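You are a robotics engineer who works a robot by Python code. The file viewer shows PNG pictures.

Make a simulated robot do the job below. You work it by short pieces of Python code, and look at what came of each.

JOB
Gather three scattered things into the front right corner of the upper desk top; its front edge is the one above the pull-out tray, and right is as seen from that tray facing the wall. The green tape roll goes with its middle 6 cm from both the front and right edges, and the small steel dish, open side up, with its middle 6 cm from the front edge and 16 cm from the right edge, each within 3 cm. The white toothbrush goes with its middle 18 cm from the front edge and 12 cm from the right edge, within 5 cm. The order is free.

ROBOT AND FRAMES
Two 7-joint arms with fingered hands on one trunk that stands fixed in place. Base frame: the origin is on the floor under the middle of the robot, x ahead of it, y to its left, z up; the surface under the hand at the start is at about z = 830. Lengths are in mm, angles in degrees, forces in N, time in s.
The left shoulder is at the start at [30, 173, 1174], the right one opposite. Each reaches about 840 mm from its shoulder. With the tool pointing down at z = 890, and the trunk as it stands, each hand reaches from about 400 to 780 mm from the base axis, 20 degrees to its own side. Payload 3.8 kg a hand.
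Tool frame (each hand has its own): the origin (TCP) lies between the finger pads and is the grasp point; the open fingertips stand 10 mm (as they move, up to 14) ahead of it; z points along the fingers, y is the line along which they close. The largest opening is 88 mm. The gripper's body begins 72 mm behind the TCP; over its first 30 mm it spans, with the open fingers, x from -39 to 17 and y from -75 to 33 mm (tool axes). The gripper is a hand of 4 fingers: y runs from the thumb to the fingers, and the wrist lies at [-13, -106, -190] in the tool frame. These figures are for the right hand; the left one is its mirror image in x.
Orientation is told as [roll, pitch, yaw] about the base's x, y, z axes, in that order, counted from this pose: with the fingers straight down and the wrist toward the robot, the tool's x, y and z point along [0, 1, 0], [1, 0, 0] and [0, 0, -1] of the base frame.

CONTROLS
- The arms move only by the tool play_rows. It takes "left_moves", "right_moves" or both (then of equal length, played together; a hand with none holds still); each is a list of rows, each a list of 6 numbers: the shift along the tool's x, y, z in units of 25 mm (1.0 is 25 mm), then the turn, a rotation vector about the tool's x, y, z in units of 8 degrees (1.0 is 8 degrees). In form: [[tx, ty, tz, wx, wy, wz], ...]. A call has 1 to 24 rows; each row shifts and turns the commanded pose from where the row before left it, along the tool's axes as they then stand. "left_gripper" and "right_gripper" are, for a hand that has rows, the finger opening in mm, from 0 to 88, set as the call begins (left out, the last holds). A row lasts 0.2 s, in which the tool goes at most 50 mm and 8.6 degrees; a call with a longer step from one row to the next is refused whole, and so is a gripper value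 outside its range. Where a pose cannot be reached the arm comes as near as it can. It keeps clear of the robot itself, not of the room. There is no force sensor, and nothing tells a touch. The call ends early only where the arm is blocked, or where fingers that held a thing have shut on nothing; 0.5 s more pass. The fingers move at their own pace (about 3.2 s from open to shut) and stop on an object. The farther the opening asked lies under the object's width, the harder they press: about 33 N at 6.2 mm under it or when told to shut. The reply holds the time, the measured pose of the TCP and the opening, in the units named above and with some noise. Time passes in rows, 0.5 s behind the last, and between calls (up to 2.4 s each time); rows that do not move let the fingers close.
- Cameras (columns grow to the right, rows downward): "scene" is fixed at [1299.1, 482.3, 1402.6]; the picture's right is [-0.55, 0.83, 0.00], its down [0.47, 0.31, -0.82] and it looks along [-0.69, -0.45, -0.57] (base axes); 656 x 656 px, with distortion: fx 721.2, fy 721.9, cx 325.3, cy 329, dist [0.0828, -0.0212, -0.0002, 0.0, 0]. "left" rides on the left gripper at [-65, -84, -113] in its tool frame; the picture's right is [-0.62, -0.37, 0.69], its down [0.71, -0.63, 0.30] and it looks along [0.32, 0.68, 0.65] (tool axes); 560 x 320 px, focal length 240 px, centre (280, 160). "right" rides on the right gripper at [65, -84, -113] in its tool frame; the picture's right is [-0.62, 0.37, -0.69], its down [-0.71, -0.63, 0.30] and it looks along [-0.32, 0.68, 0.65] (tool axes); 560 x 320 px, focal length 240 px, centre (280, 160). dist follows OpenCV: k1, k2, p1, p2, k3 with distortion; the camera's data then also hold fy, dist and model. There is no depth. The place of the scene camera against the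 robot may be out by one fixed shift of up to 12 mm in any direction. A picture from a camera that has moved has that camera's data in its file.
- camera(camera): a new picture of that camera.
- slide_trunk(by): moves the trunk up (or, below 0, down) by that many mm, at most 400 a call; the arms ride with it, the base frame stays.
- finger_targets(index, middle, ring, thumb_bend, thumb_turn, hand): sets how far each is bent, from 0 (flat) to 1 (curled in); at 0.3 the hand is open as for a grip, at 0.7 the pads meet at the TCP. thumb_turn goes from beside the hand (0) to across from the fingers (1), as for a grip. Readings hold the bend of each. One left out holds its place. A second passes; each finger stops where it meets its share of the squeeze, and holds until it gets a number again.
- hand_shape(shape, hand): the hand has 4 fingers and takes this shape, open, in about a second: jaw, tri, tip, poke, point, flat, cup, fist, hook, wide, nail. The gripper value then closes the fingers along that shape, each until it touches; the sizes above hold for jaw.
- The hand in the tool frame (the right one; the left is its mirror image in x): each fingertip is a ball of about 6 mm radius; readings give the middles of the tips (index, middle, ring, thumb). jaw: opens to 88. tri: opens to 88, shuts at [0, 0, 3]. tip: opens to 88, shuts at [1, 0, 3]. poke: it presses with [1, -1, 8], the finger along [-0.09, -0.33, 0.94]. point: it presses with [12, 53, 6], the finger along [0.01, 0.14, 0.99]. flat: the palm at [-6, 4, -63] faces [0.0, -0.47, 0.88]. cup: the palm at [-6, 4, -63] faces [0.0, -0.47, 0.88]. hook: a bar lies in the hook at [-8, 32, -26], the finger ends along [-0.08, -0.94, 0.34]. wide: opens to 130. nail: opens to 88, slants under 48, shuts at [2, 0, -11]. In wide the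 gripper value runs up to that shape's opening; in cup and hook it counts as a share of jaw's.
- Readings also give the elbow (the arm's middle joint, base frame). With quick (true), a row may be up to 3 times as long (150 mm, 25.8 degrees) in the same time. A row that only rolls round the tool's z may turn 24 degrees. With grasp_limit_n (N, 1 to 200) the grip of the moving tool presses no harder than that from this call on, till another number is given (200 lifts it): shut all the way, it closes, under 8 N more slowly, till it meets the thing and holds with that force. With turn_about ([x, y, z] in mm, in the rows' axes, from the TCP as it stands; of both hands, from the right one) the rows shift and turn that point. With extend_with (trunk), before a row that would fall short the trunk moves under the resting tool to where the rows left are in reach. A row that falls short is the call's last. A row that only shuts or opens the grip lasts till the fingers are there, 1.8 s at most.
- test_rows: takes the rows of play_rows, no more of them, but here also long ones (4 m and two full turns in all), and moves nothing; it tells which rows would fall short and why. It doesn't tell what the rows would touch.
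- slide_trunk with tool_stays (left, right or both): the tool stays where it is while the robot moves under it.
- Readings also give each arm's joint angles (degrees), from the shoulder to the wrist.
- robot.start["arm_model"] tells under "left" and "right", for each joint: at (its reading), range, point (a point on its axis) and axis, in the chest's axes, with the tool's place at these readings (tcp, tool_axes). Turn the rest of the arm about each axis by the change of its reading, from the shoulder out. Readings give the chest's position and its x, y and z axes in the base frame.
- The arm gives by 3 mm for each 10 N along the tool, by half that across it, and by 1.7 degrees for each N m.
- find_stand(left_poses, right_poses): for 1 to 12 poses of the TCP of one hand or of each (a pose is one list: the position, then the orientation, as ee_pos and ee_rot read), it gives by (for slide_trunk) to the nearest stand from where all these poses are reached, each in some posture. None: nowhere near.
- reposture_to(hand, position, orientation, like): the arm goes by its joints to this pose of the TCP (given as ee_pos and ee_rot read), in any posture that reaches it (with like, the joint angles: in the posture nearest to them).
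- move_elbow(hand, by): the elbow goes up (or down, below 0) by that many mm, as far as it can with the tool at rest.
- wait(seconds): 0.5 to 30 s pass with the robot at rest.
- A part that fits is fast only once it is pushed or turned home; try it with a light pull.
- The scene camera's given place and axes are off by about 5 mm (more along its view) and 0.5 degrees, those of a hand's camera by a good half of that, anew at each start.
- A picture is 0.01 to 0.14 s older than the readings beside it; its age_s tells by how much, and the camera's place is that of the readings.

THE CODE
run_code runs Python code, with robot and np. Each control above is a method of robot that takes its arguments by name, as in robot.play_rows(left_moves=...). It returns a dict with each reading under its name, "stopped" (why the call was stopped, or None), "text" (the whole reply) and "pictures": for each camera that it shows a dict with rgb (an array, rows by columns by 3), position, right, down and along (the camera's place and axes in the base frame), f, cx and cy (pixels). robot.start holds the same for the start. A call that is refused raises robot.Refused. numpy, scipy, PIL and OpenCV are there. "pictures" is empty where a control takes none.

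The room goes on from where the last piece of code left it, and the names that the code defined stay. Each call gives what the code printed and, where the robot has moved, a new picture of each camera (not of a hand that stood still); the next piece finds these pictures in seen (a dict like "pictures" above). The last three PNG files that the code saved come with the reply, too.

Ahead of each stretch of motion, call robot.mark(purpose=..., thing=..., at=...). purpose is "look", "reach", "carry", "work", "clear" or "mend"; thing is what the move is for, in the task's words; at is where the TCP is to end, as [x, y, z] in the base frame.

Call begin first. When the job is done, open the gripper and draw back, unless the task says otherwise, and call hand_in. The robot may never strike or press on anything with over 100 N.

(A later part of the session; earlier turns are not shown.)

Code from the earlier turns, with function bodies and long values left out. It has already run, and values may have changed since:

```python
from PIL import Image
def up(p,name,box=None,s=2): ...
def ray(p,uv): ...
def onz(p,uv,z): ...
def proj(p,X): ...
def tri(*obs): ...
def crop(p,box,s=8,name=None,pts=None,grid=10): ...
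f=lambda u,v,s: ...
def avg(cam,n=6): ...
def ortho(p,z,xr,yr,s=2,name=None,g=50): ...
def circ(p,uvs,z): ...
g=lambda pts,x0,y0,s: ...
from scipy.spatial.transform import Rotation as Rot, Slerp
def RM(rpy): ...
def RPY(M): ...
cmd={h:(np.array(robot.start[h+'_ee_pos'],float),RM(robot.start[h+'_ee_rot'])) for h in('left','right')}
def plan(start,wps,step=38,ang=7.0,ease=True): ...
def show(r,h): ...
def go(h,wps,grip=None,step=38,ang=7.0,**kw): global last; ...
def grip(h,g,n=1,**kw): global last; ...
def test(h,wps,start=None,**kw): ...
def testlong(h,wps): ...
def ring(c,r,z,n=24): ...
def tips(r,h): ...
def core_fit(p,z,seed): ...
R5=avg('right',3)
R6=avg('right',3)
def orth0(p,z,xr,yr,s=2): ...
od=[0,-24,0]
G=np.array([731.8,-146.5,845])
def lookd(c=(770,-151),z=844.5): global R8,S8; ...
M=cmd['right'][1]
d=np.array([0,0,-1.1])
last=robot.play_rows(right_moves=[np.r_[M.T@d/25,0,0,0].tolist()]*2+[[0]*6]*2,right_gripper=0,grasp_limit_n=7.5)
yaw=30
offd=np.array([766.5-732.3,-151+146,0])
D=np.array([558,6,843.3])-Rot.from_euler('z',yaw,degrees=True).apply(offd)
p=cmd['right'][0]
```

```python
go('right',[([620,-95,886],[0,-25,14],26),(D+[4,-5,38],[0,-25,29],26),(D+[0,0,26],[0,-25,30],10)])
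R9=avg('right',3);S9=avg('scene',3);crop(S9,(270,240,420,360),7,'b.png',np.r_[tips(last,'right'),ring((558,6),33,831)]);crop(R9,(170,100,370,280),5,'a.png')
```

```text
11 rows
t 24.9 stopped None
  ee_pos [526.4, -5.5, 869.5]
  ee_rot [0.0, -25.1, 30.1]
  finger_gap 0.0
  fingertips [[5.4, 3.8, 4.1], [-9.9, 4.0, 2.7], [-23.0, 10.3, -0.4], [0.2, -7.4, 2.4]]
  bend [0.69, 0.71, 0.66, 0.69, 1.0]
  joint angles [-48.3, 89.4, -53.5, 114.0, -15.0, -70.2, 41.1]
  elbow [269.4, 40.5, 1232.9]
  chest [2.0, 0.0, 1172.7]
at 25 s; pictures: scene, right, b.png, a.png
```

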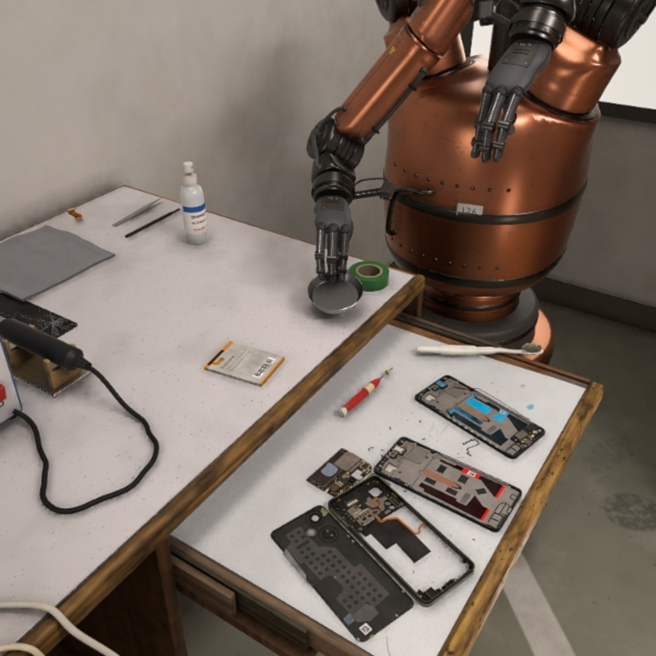

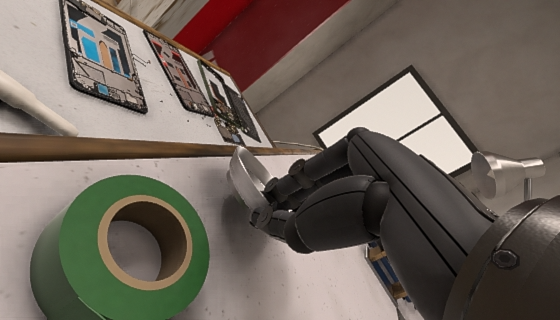

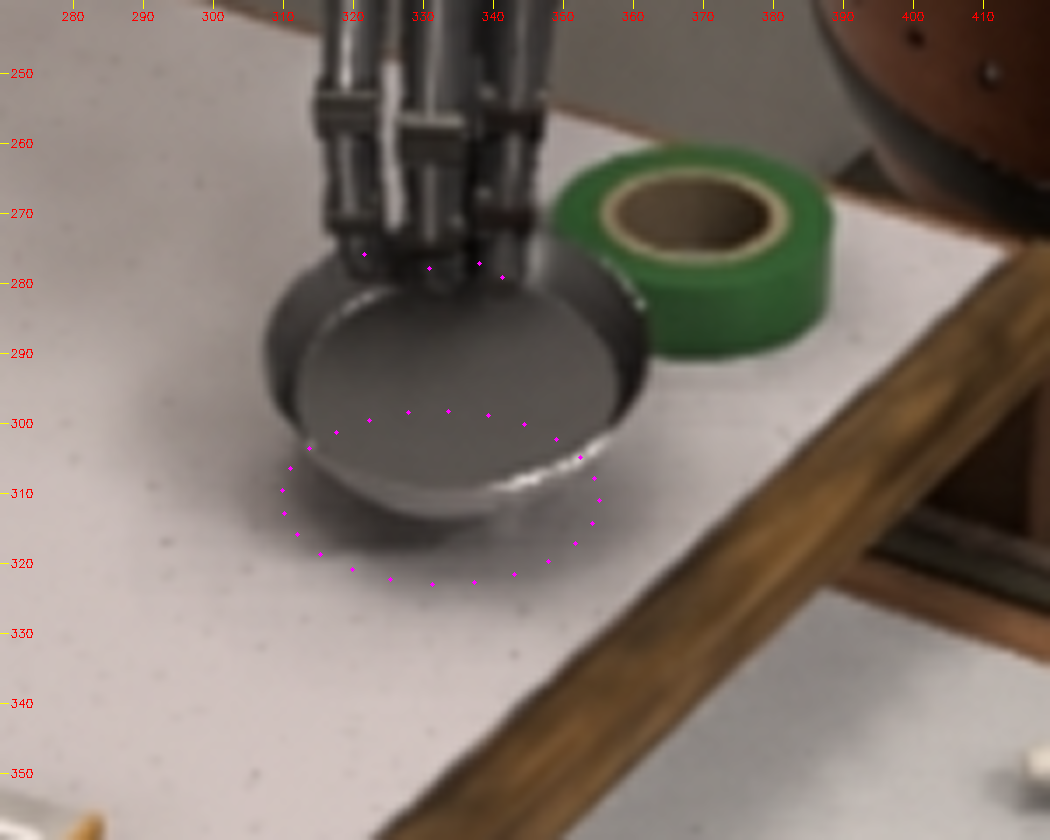

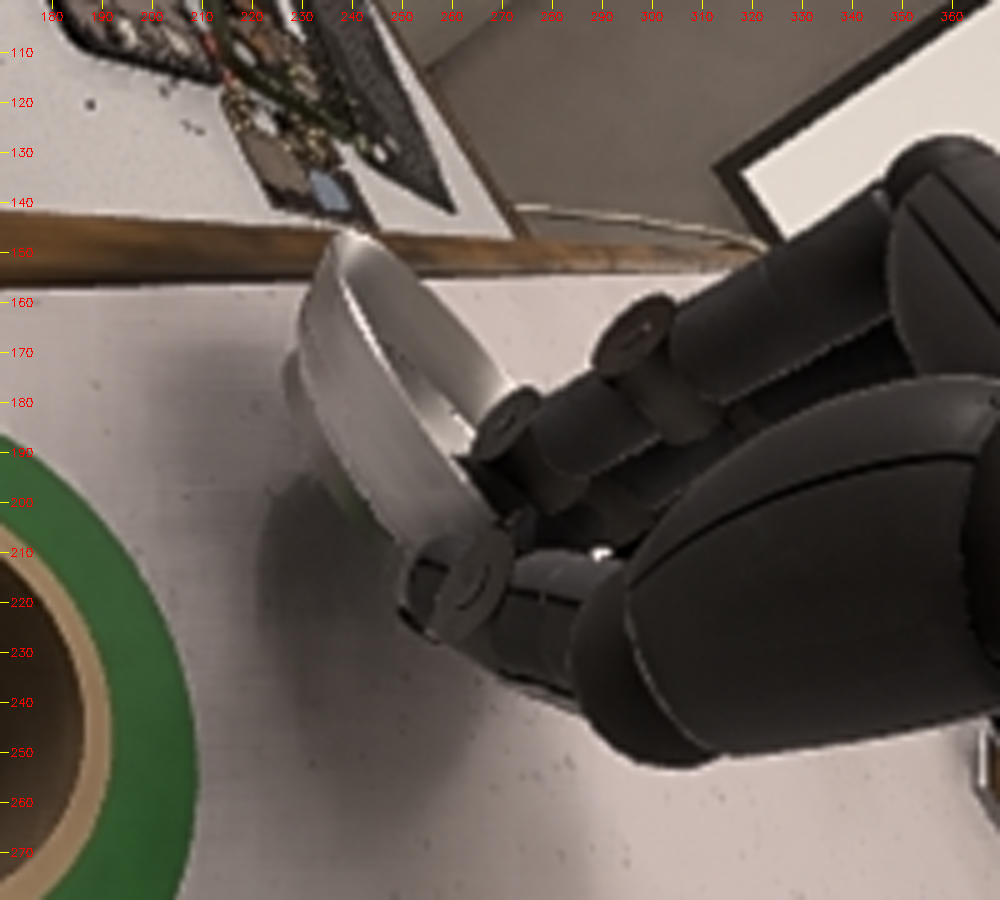

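```python
go('right',[(D+[-1,-1,1.5],[0,-25,30],6)])
R9=avg('right',3);S9=avg('scene',3);crop(S9,(270,240,420,360),7,'b.png',np.r_[tips(last,'right'),ring((558,6),40,846)]);crop(R9,(170,100,370,280),5,'a.png',ring((558,6),40,845))
```

```text
5 rows
t 26.3 stopped None
  ee_pos [525.2, -5.2, 844.0]
  ee_rot [-0.1, -25.1, 30.2]
  finger_gap 0.0
  fingertips [[5.0, 3.0, 4.2], [-9.9, 4.0, 2.7], [-23.0, 11.0, -1.3], [1.1, -8.6, 2.0]]
  bend [0.7, 0.71, 0.66, 0.69, 1.0]
  joint angles [-46.8, 92.5, -52.3, 111.9, -12.8, -71.0, 40.3]
  elbow [272.4, 37.7, 1210.0]
  chest [0.6, 0.2, 1170.5]
at 26 s; pictures: scene, right, b.png, a.png
```

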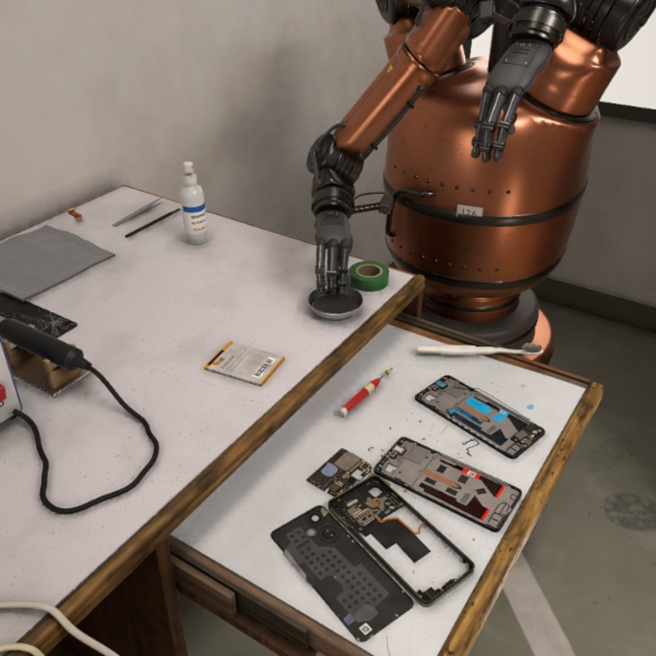

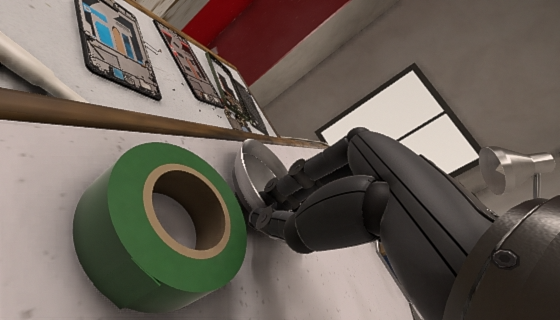

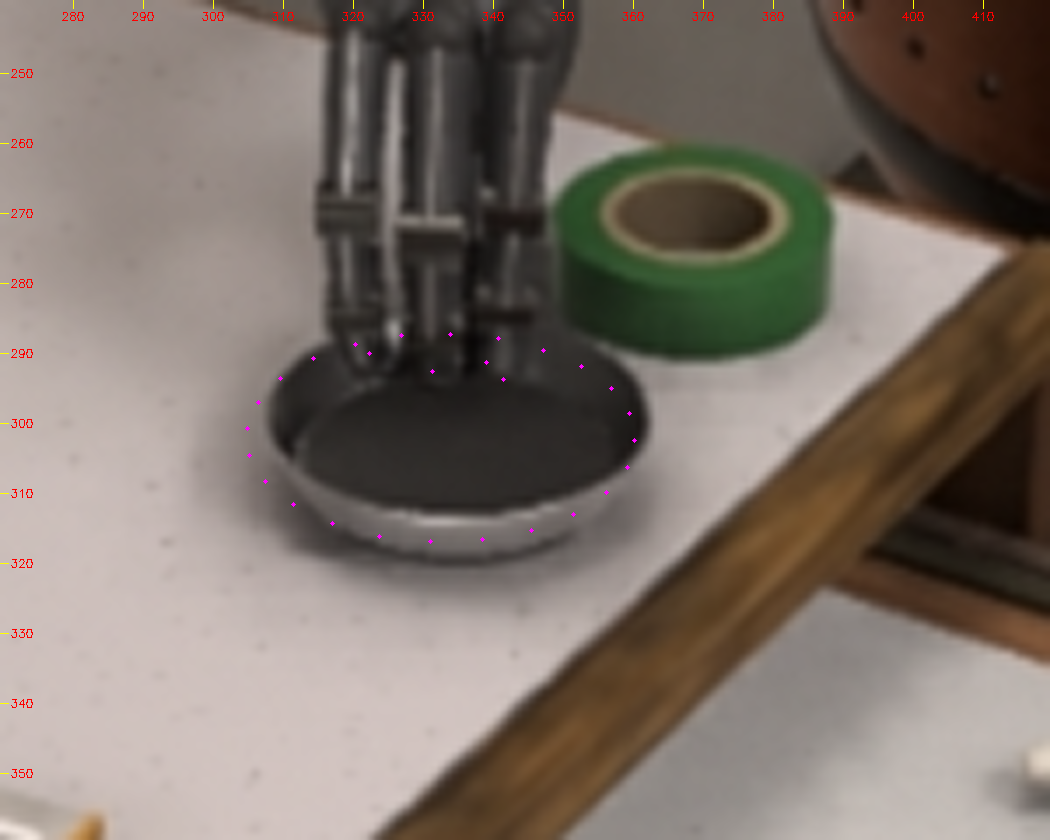

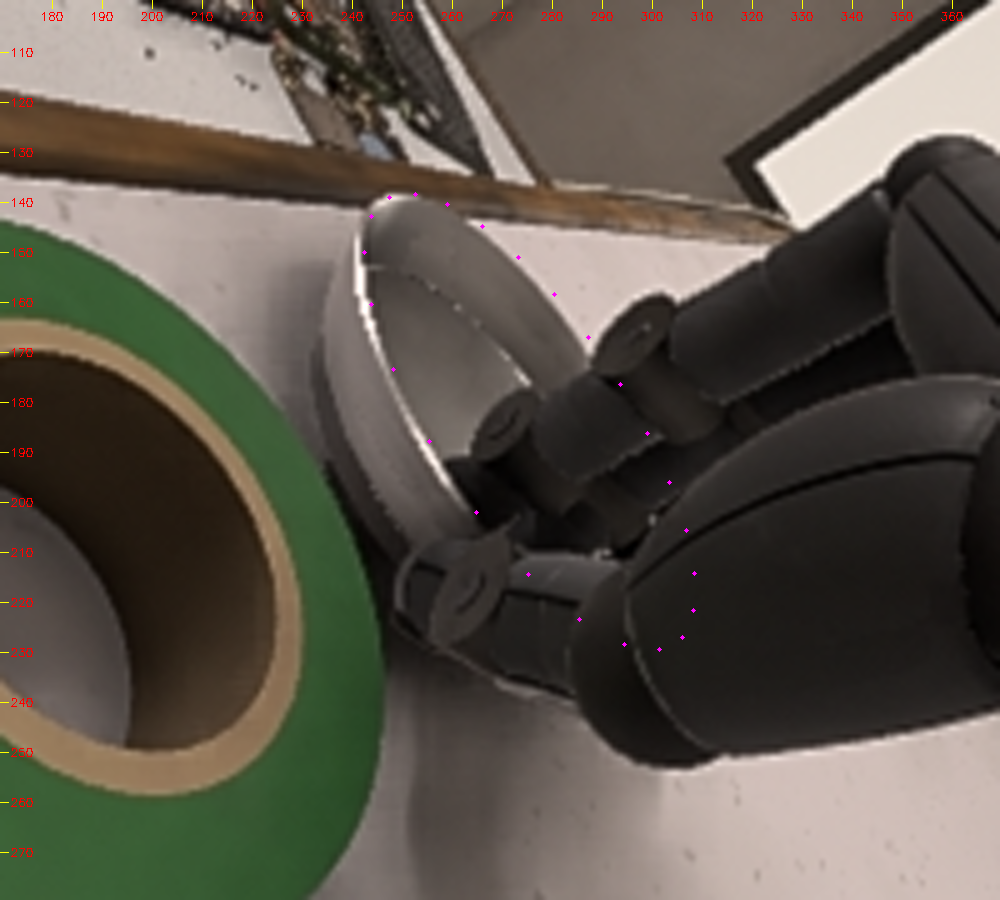

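```python
robot.mark(purpose='clear',thing='small steel dish',at=[420,-270,1060])
p,M=cmd['right'];d=np.array([0,0,1.5])
last=robot.play_rows(right_moves=[[0]*6,np.r_[M.T@d/25,0,0,0].tolist()],right_gripper=14);cmd['right']=(p+d,M);show(last,'right')
assert last['right_finger_gap']>10
p=cmd['right'][0]
go('right',[(p-35*M[:,2],[0,-25,30],13),([480,-90,985],[0,-12,16]),([420,-270,1060],[0,0,0])],grip=18)
S10=avg('scene',5);L10=avg('left',5)
a=ortho(S10,768,(370,560),(80,300),3,g=20);b=ortho(L10,768,(370,560),(80,300),3,g=20);c=ortho(R6,768,(370,560),(80,300),3,g=20);e=ortho(R5,768,(370,560),(80,300),3,g=20)
Image.fromarray(np.vstack([np.hstack([a,b]),np.hstack([c,e])])).save('a.png')
```

```text
t 27.8 stopped None
  ee_pos [525.0, -7.9, 847.0]
  ee_rot [0.0, -25.1, 30.1]
  finger_gap 18.5
  fingertips [[5.1, 12.2, 2.4], [-9.7, 12.3, 3.9], [-23.8, 14.2, 0.1], [0.0, -17.1, 1.8]]
  bend [0.64, 0.64, 0.63, 0.6, 1.0]
  joint angles [-46.9, 92.2, -52.4, 112.2, -13.1, -71.0, 40.4]
  elbow [270.5, 42.4, 1209.3]
  chest [0.5, 0.2, 1170.6]
13 rows
t 31.0 stopped None
  ee_pos [420.3, -269.4, 1059.1]
  ee_rot [0.1, -0.1, -0.1]
  finger_gap 19.4
  fingertips [[4.5, 15.3, 3.4], [-8.7, 15.5, 2.6], [-24.5, 15.9, 0.1], [0.4, -16.3, 2.3]]
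  bend [0.62, 0.62, 0.62, 0.61, 1.0]
  joint angles [-55.4, 39.3, -88.5, 132.9, -81.5, -33.7, 72.5]
  elbow [174.8, -118.8, 1458.0]
  chest [0.2, 0.3, 1173.0]
at 31 s; pictures: scene, right, a.png
```

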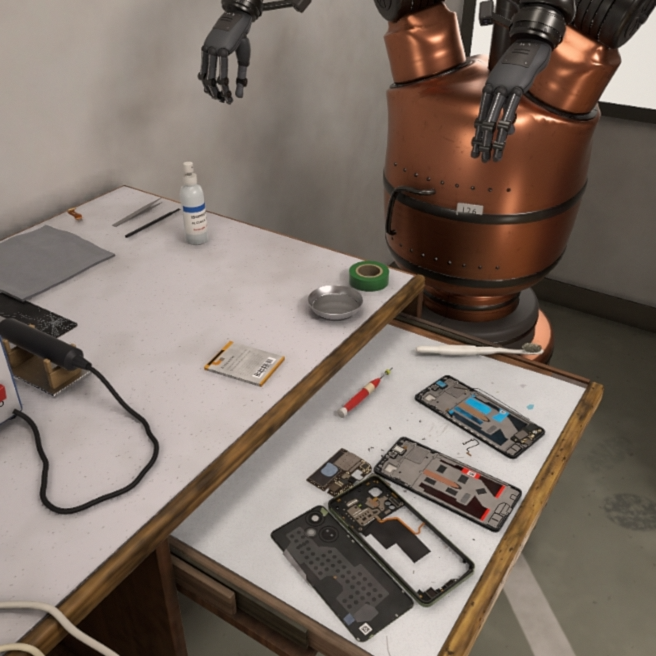

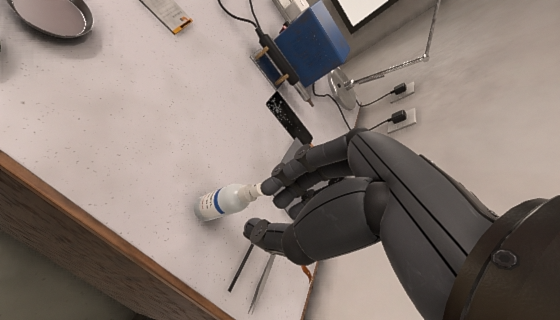

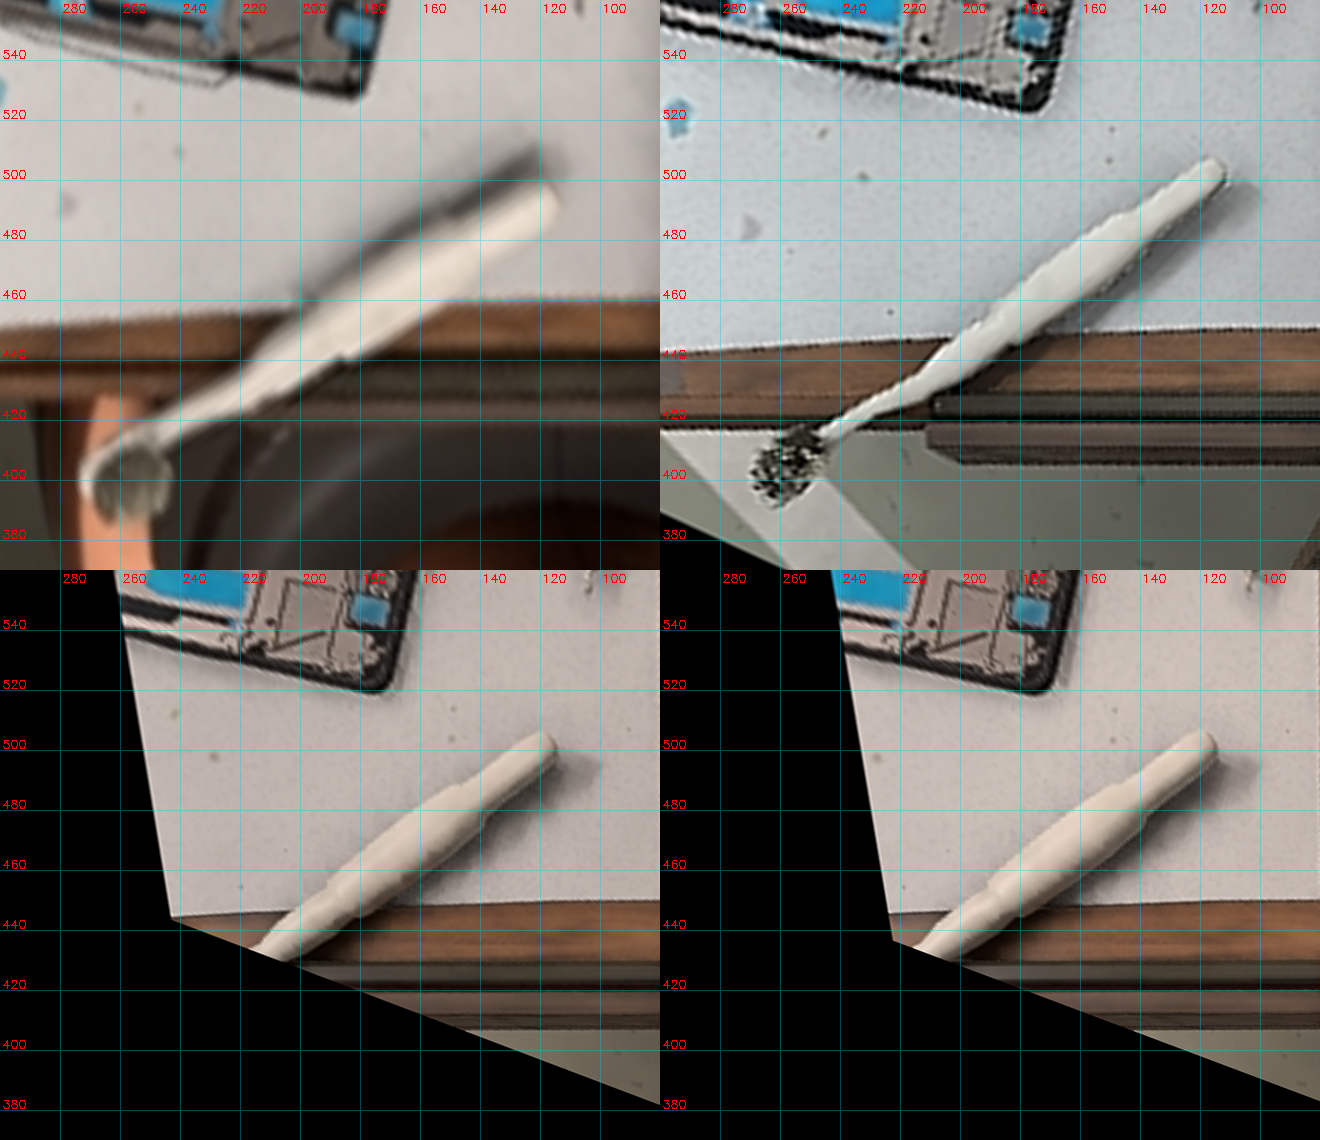

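```python
def viaz(p,x,y,z=768): return (p,tuple(proj(p,[x,y,z])[0]))
print(tri(viaz(S10,509.3,240.3),viaz(L10,501,232.3),viaz(R6,497.7,228.7)),tri(viaz(S10,524,253.5),viaz(L10,515.7,245.7),viaz(R6,512,242)))
print(tri(viaz(S10,492,119),viaz(L10,502,117),viaz(R6,500,120)))
ob=[0,0,36];B=np.array([463,172,773.])
testlong('left',[(B+[0,0,40],ob),(B,ob),(B+[0,0,110],ob),([505,-116,890],[0,0,-70]),([505,-116,842],[0,0,-70])])
robot.mark(purpose='reach',thing='white toothbrush',at=B.tolist())
go('left',[([460,175,890],[0,0,34]),(B+[0,0,35],ob,25)],grip=38)
L11=avg('left',4);S11=avg('scene',3)
a=ortho(L11,769,(370,560),(80,300),4,'a.png',g=20);crop(L11,(150,100,430,320),4,'b.png',tips(last,'left'));crop(S11,(340,190,570,390),5,'c.png',tips(last,'left'))
```

```text
(array([502.1, 235.7, 760.7]), [2.4, 1.9, 1.2]) (array([516.9, 249.3, 760.8]), [2.2, 1.9, 1.1])
(array([498.5, 119. , 772.5]), [2.7, 2.8, 0.8])
every row is in reach
left fingertips at the last pose, as now bent (base frame): [[516.0, -164.0, 840.0], [530.0, -160.0, 839.0], [543.0, -156.0, 842.0], [487.0, -70.0, 841.0]]
9 rows
t 33.3 stopped None
  ee_pos [462.3, 172.1, 807.5]
  ee_rot [0.0, 0.0, 35.7]
  finger_gap 37.1
  fingertips [[-5.1, 25.0, 3.9], [9.2, 24.7, 4.2], [22.3, 26.1, 0.4], [0.2, -25.3, 3.2]]
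  bend [0.52, 0.53, 0.52, 0.53, 1.0]
  joint angles [4.3, 63.2, 2.7, 116.9, -130.8, 52.8, 157.2]
  elbow [335.2, 231.2, 1272.7]
  chest [0.3, 0.0, 1173.5]
at 33 s; pictures: scene, left, a.png, b.png, c.png
```

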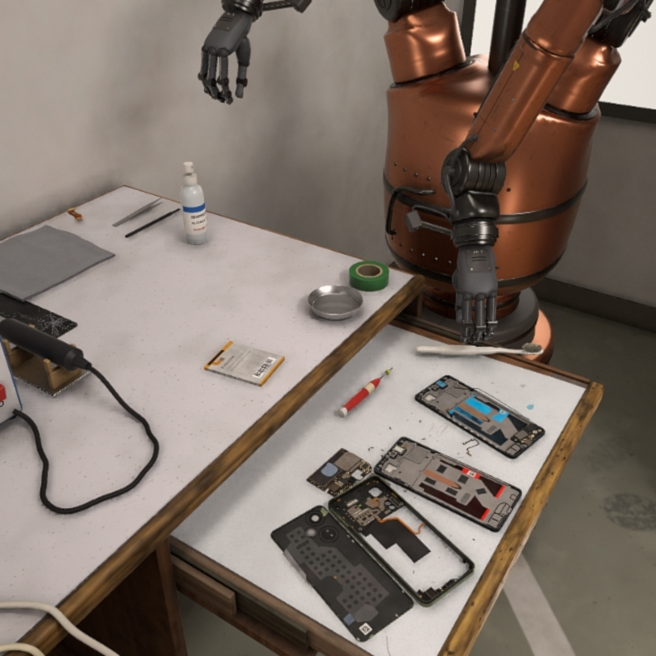

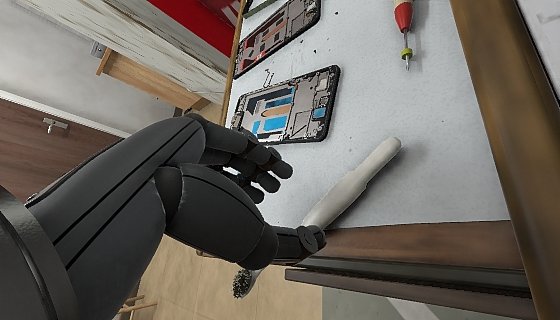

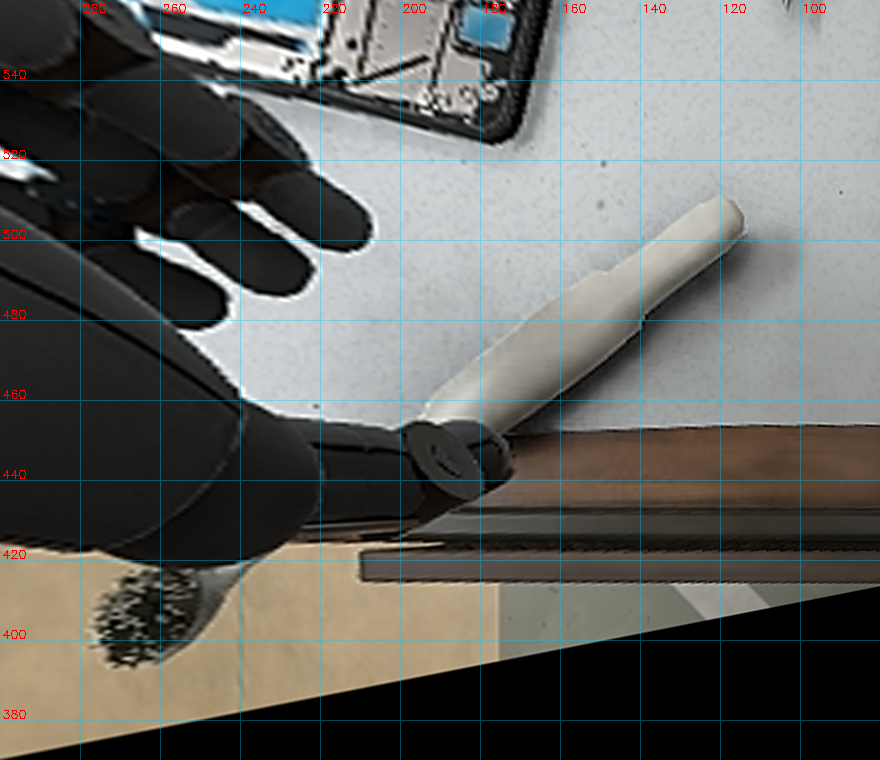

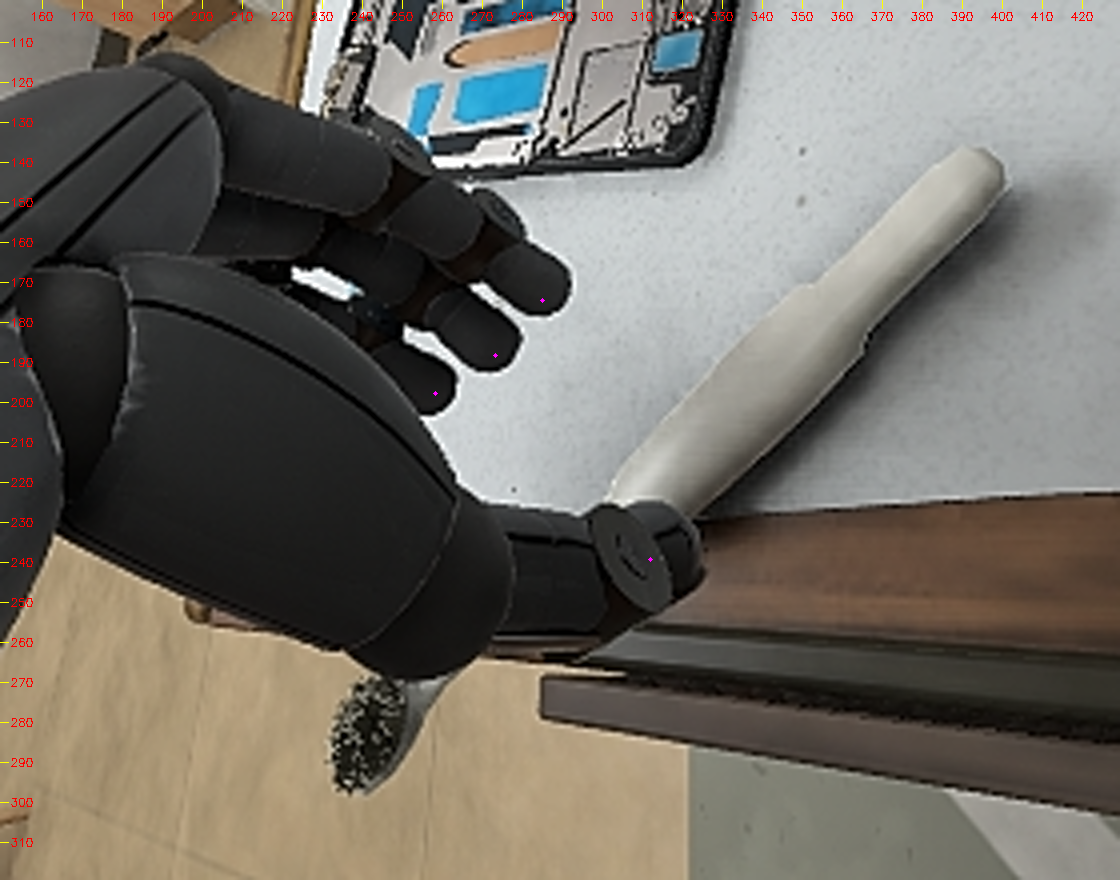

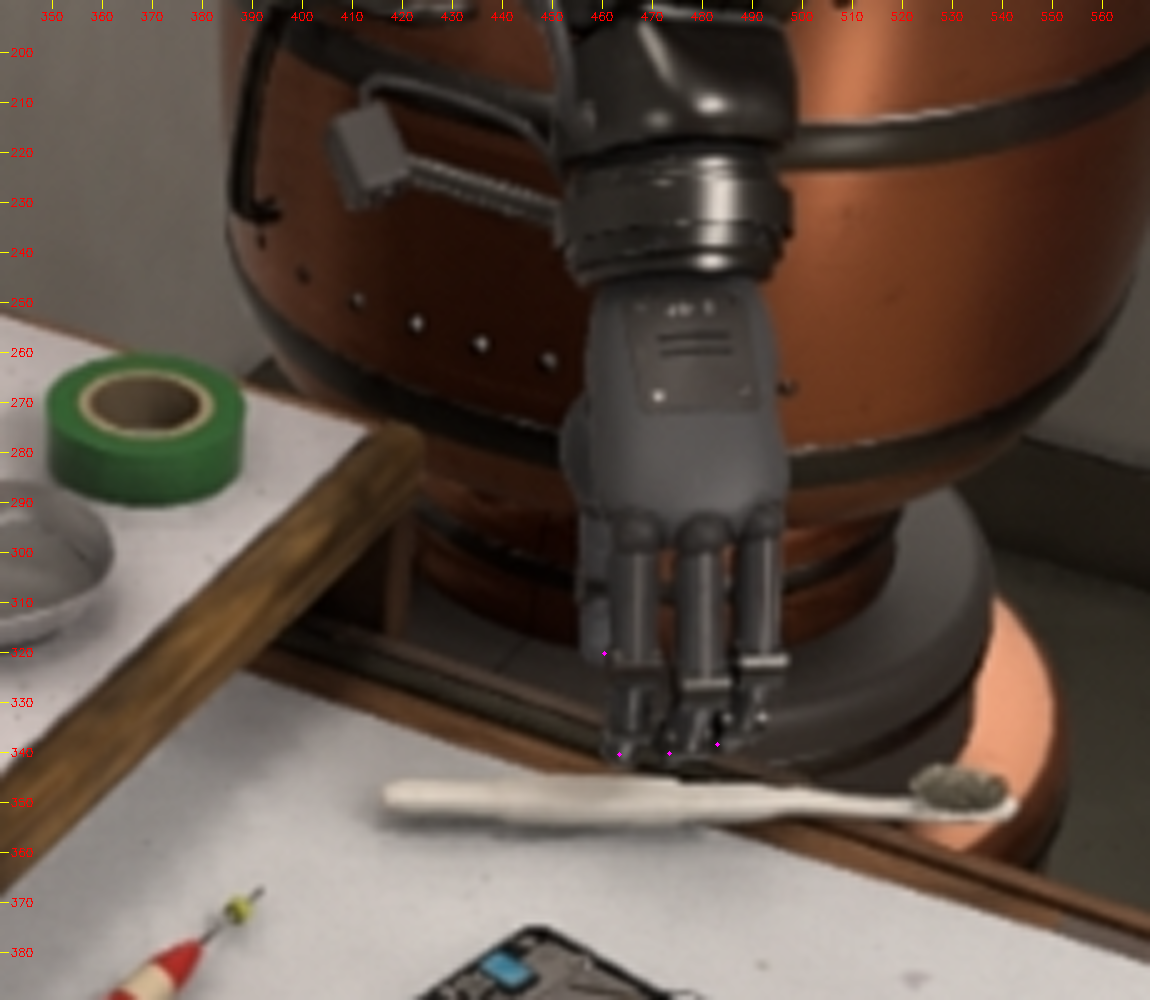

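```python
go('left',[([463.5,172.5,772.3],ob,12)])
def lookb():
    global L12,S12
    L12=avg('left',3);S12=avg('scene',3);crop(L12,(150,80,450,320),4,'b.png',tips(last,'left'));crop(S12,(380,250,570,390),6,'c.png',tips(last,'left'));print(tips(last,'left'))
lookb()
```

```text
3 rows
t 34.3 stopped None
  ee_pos [461.7, 171.4, 771.8]
  ee_rot [0.0, 0.0, 35.7]
  finger_gap 37.1
  fingertips [[-5.1, 25.0, 3.9], [9.2, 24.7, 4.2], [22.3, 26.1, 0.4], [0.2, -25.3, 3.2]]
  bend [0.52, 0.53, 0.52, 0.53, 1.0]
  joint angles [5.0, 69.1, 1.4, 112.8, -133.7, 53.2, 159.6]
  elbow [342.0, 227.1, 1241.1]
  chest [0.2, 0.0, 1172.8]
[[485.  181.8 767.9]
 [476.4 193.3 767.6]
 [469.9 204.7 771.4]
 [441.  156.8 768.6]]
at 34 s; pictures: scene, left, b.png, c.png
```

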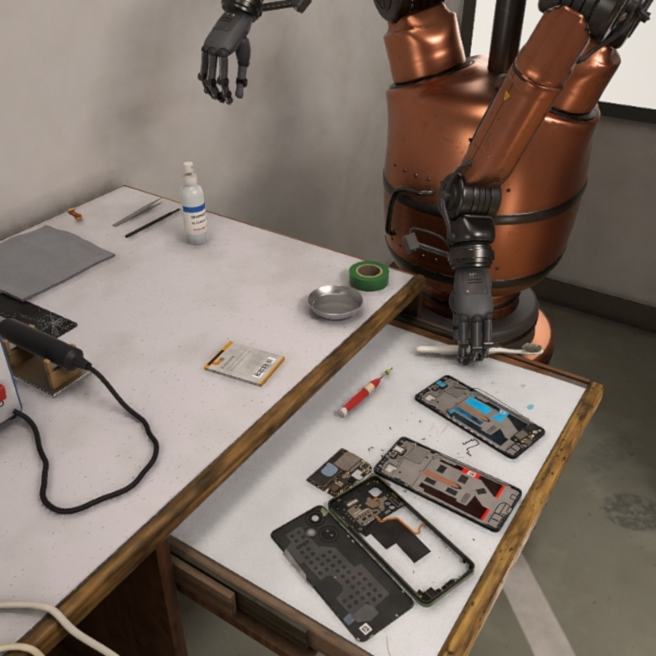

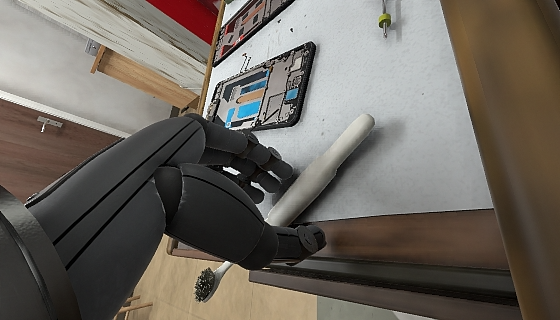

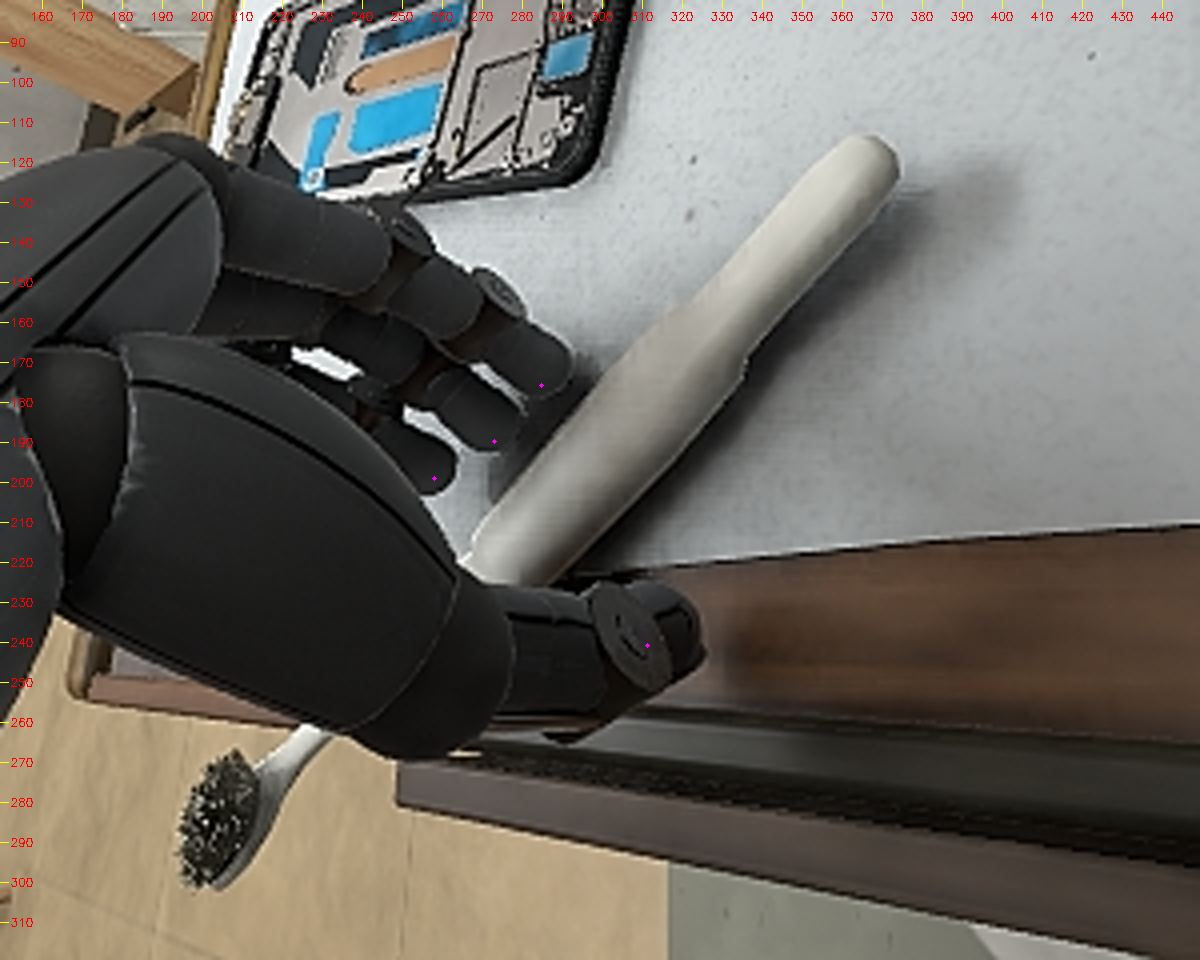

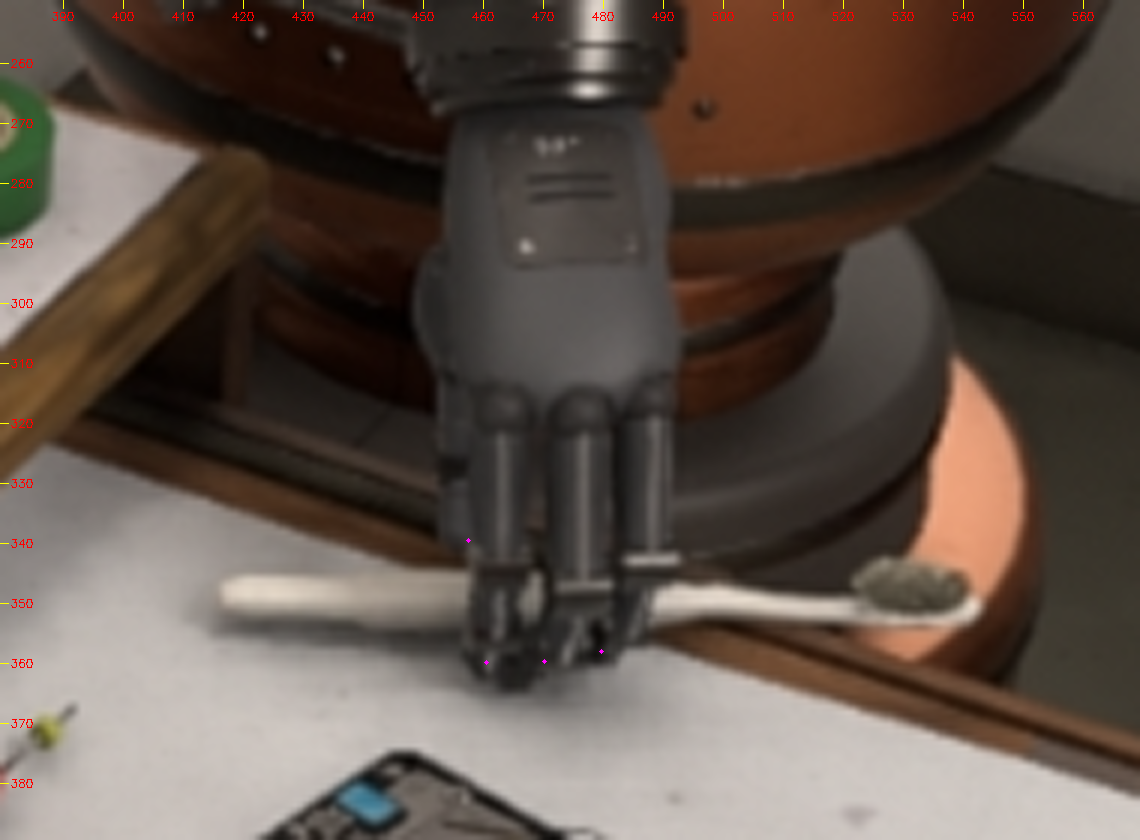

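```python
grip('left',0,2,grasp_limit_n=6);lookb()
```

```text
t 36.0 stopped None
  ee_pos [461.4, 171.1, 772.7]
  ee_rot [0.0, 0.0, 35.7]
  finger_gap 9.7
  fingertips [[-5.9, 7.6, 4.5], [8.9, 8.6, 3.0], [23.8, 6.1, 1.0], [-0.7, -13.7, 2.2]]
  bend [0.67, 0.68, 0.7, 0.63, 1.0]
  joint angles [5.0, 69.0, 1.4, 112.9, -133.7, 53.2, 159.6]
  elbow [341.9, 223.3, 1241.6]
  chest [0.1, 0.1, 1172.9]
[[471.  170.7 768.2]
 [463.2 183.3 769.7]
 [452.5 194.  771.7]
 [450.7 162.5 770.5]]
at 36 s; pictures: scene, left, b.png, c.png
```

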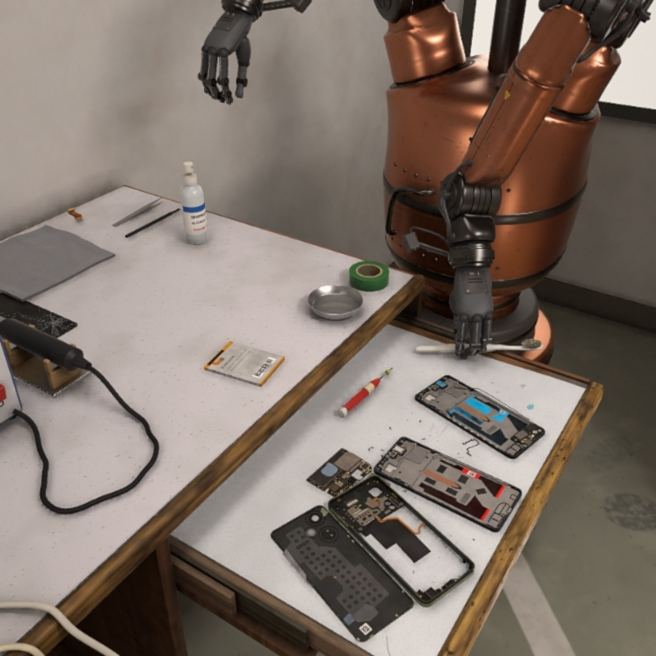

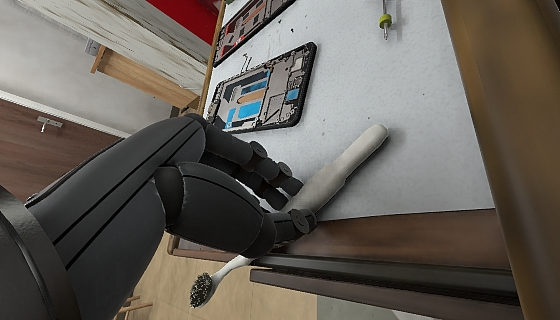

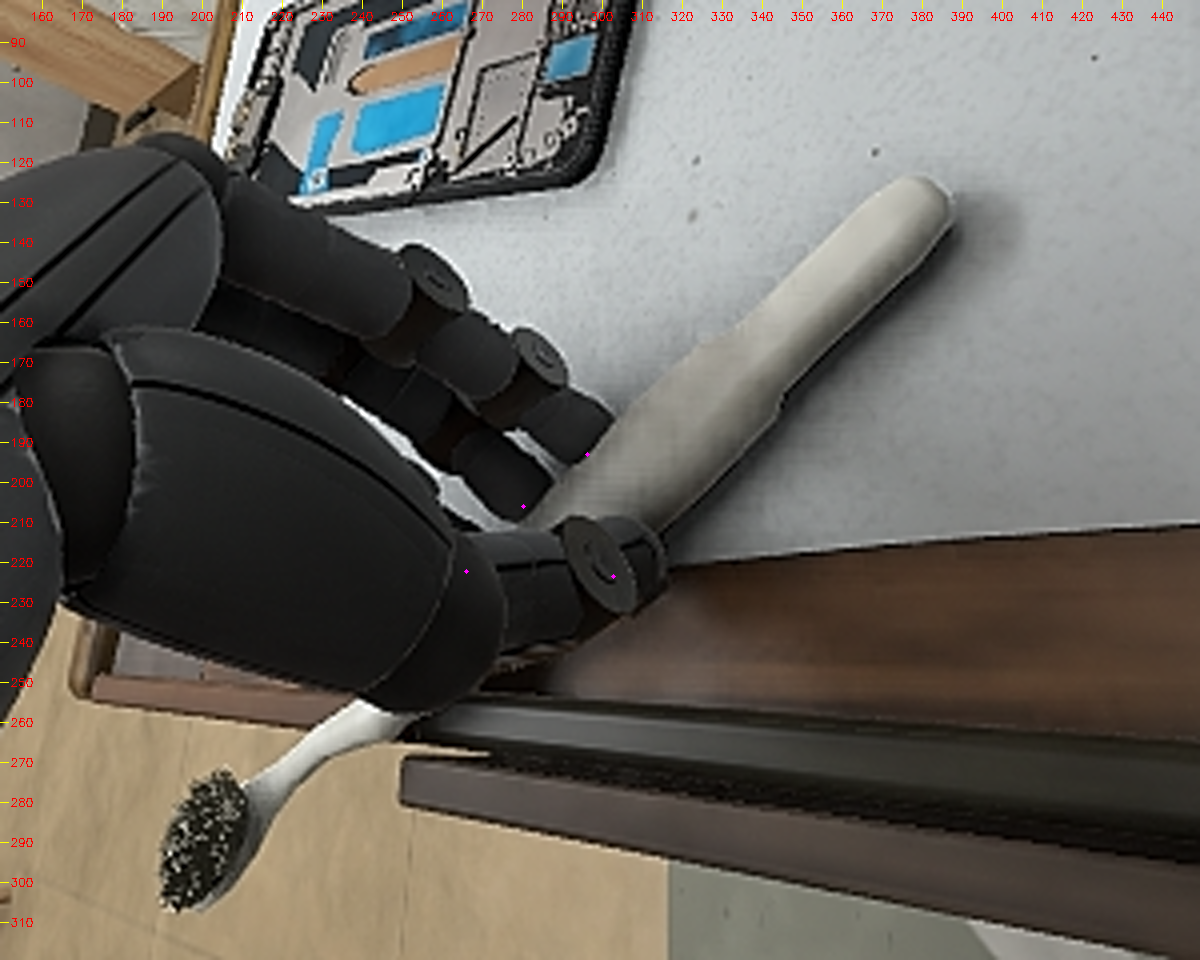

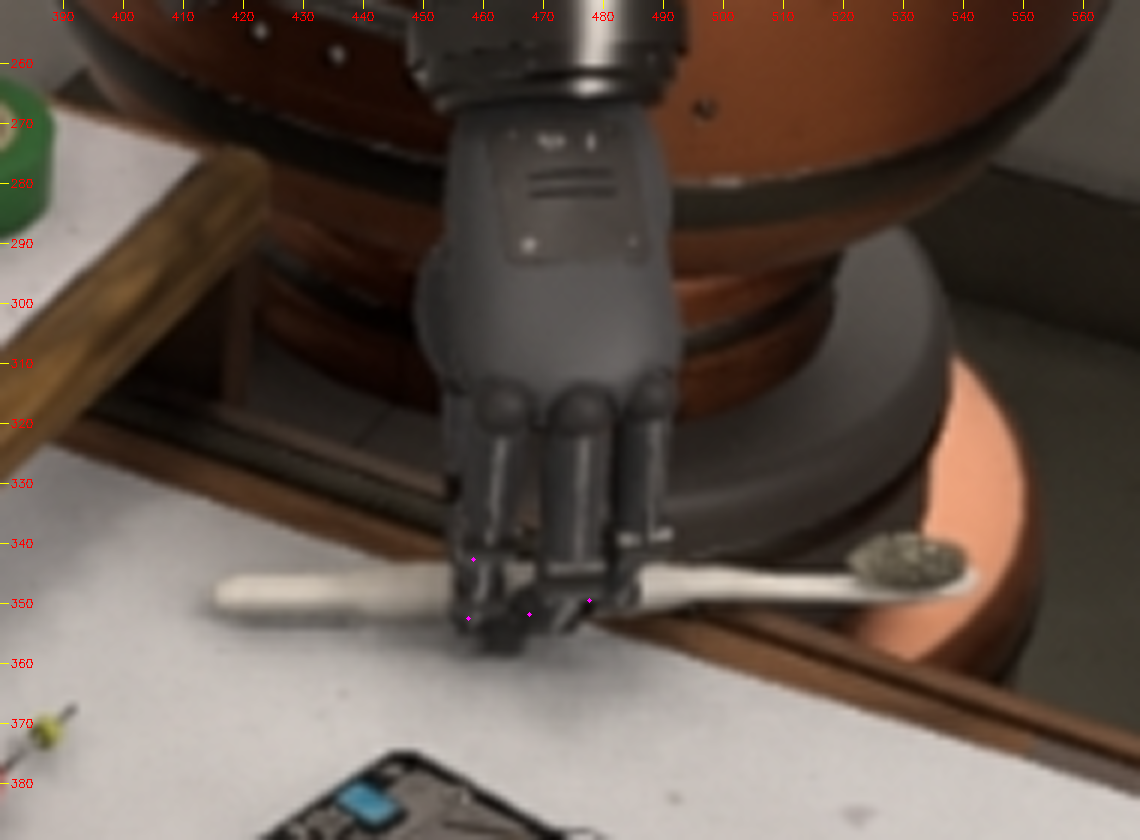

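```python
oe=[0,0,-75];E=np.array([499,-120,842.])
robot.mark(purpose='carry',thing='white toothbrush',at=E.tolist())
go('left',[([464,172.5,792],ob,9),([480,165,880],[0,0,18],26)],grasp_limit_n=9)
L13=avg('left',3);crop(L13,(150,80,450,320),4,'b.png')
```

```text
6 rows
t 37.5 stopped stopped in row 5 (left hand): the held thing left the tool; the commanded pose is now the measured one
  ee_pos [471.4, 168.9, 846.0]
  ee_rot [0.1, -0.1, 23.4]
  finger_gap 0.0
  fingertips [[-5.8, 1.9, 3.6], [8.8, 3.0, 4.5], [23.4, 2.1, 0.4], [0.7, -6.4, 2.9]]
  bend [0.7, 0.71, 0.71, 0.7, 1.0]
  joint angles [3.9, 55.4, 1.9, 120.8, -137.5, 46.3, 150.0]
  elbow [313.3, 241.5, 1312.1]
  chest [0.5, 0.1, 1172.9]
time: 37.5
left_ee_pos: [471.4, 168.9, 846.0]
left_ee_rot: [0.1, -0.1, 23.4]
left_finger_gap: 0.0
left_shape: jaw
left_bend: [0.7, 0.71, 0.71, 0.7, 1.0]
left_fingertips: [[-5.8, 1.9, 3.6], [8.8, 3.0, 4.5], [23.4, 2.1, 0.4], [0.7, -6.4, 2.9]]
left_joint angles: [3.9, 55.4, 1.9, 120.8, -137.5, 46.3, 150.0]
left_elbow: [313.3, 241.5, 1312.1]
right_ee_pos: [420.7, -269.2, 1058.9]
right_ee_rot: [0.1, -0.1, -0.1]
right_finger_gap: 19.4
right_shape: jaw
right_bend: [0.62, 0.62, 0.62, 0.61, 1.0]
right_fingertips: [[4.5, 15.3, 3.4], [-8.7, 15.5, 2.6], [-24.5, 15.9, 0.1], [0.4, -16.3, 2.3]]
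right_joint angles: [-55.6, 39.3, -88.5, 132.9, -81.6, -33.6, 72.6]
right_elbow: [175.5, -117.6, 1458.5]
left joints allow a turn about the tool's z of: [360.0, -180.0]
trunk travel left (down, up): [-180.0, 410.0]
chest position: [0.5, 0.1, 1172.9]
chest axes: [[1.0, 0.0, -0.0005], [0.0, 1.0, 0.0], [0.0005, 0.0, 1.0]]
stopped in row 5 (left hand): the held thing left the tool; the commanded pose is now the measured one
at 38 s; pictures: scene, left, b.png
```

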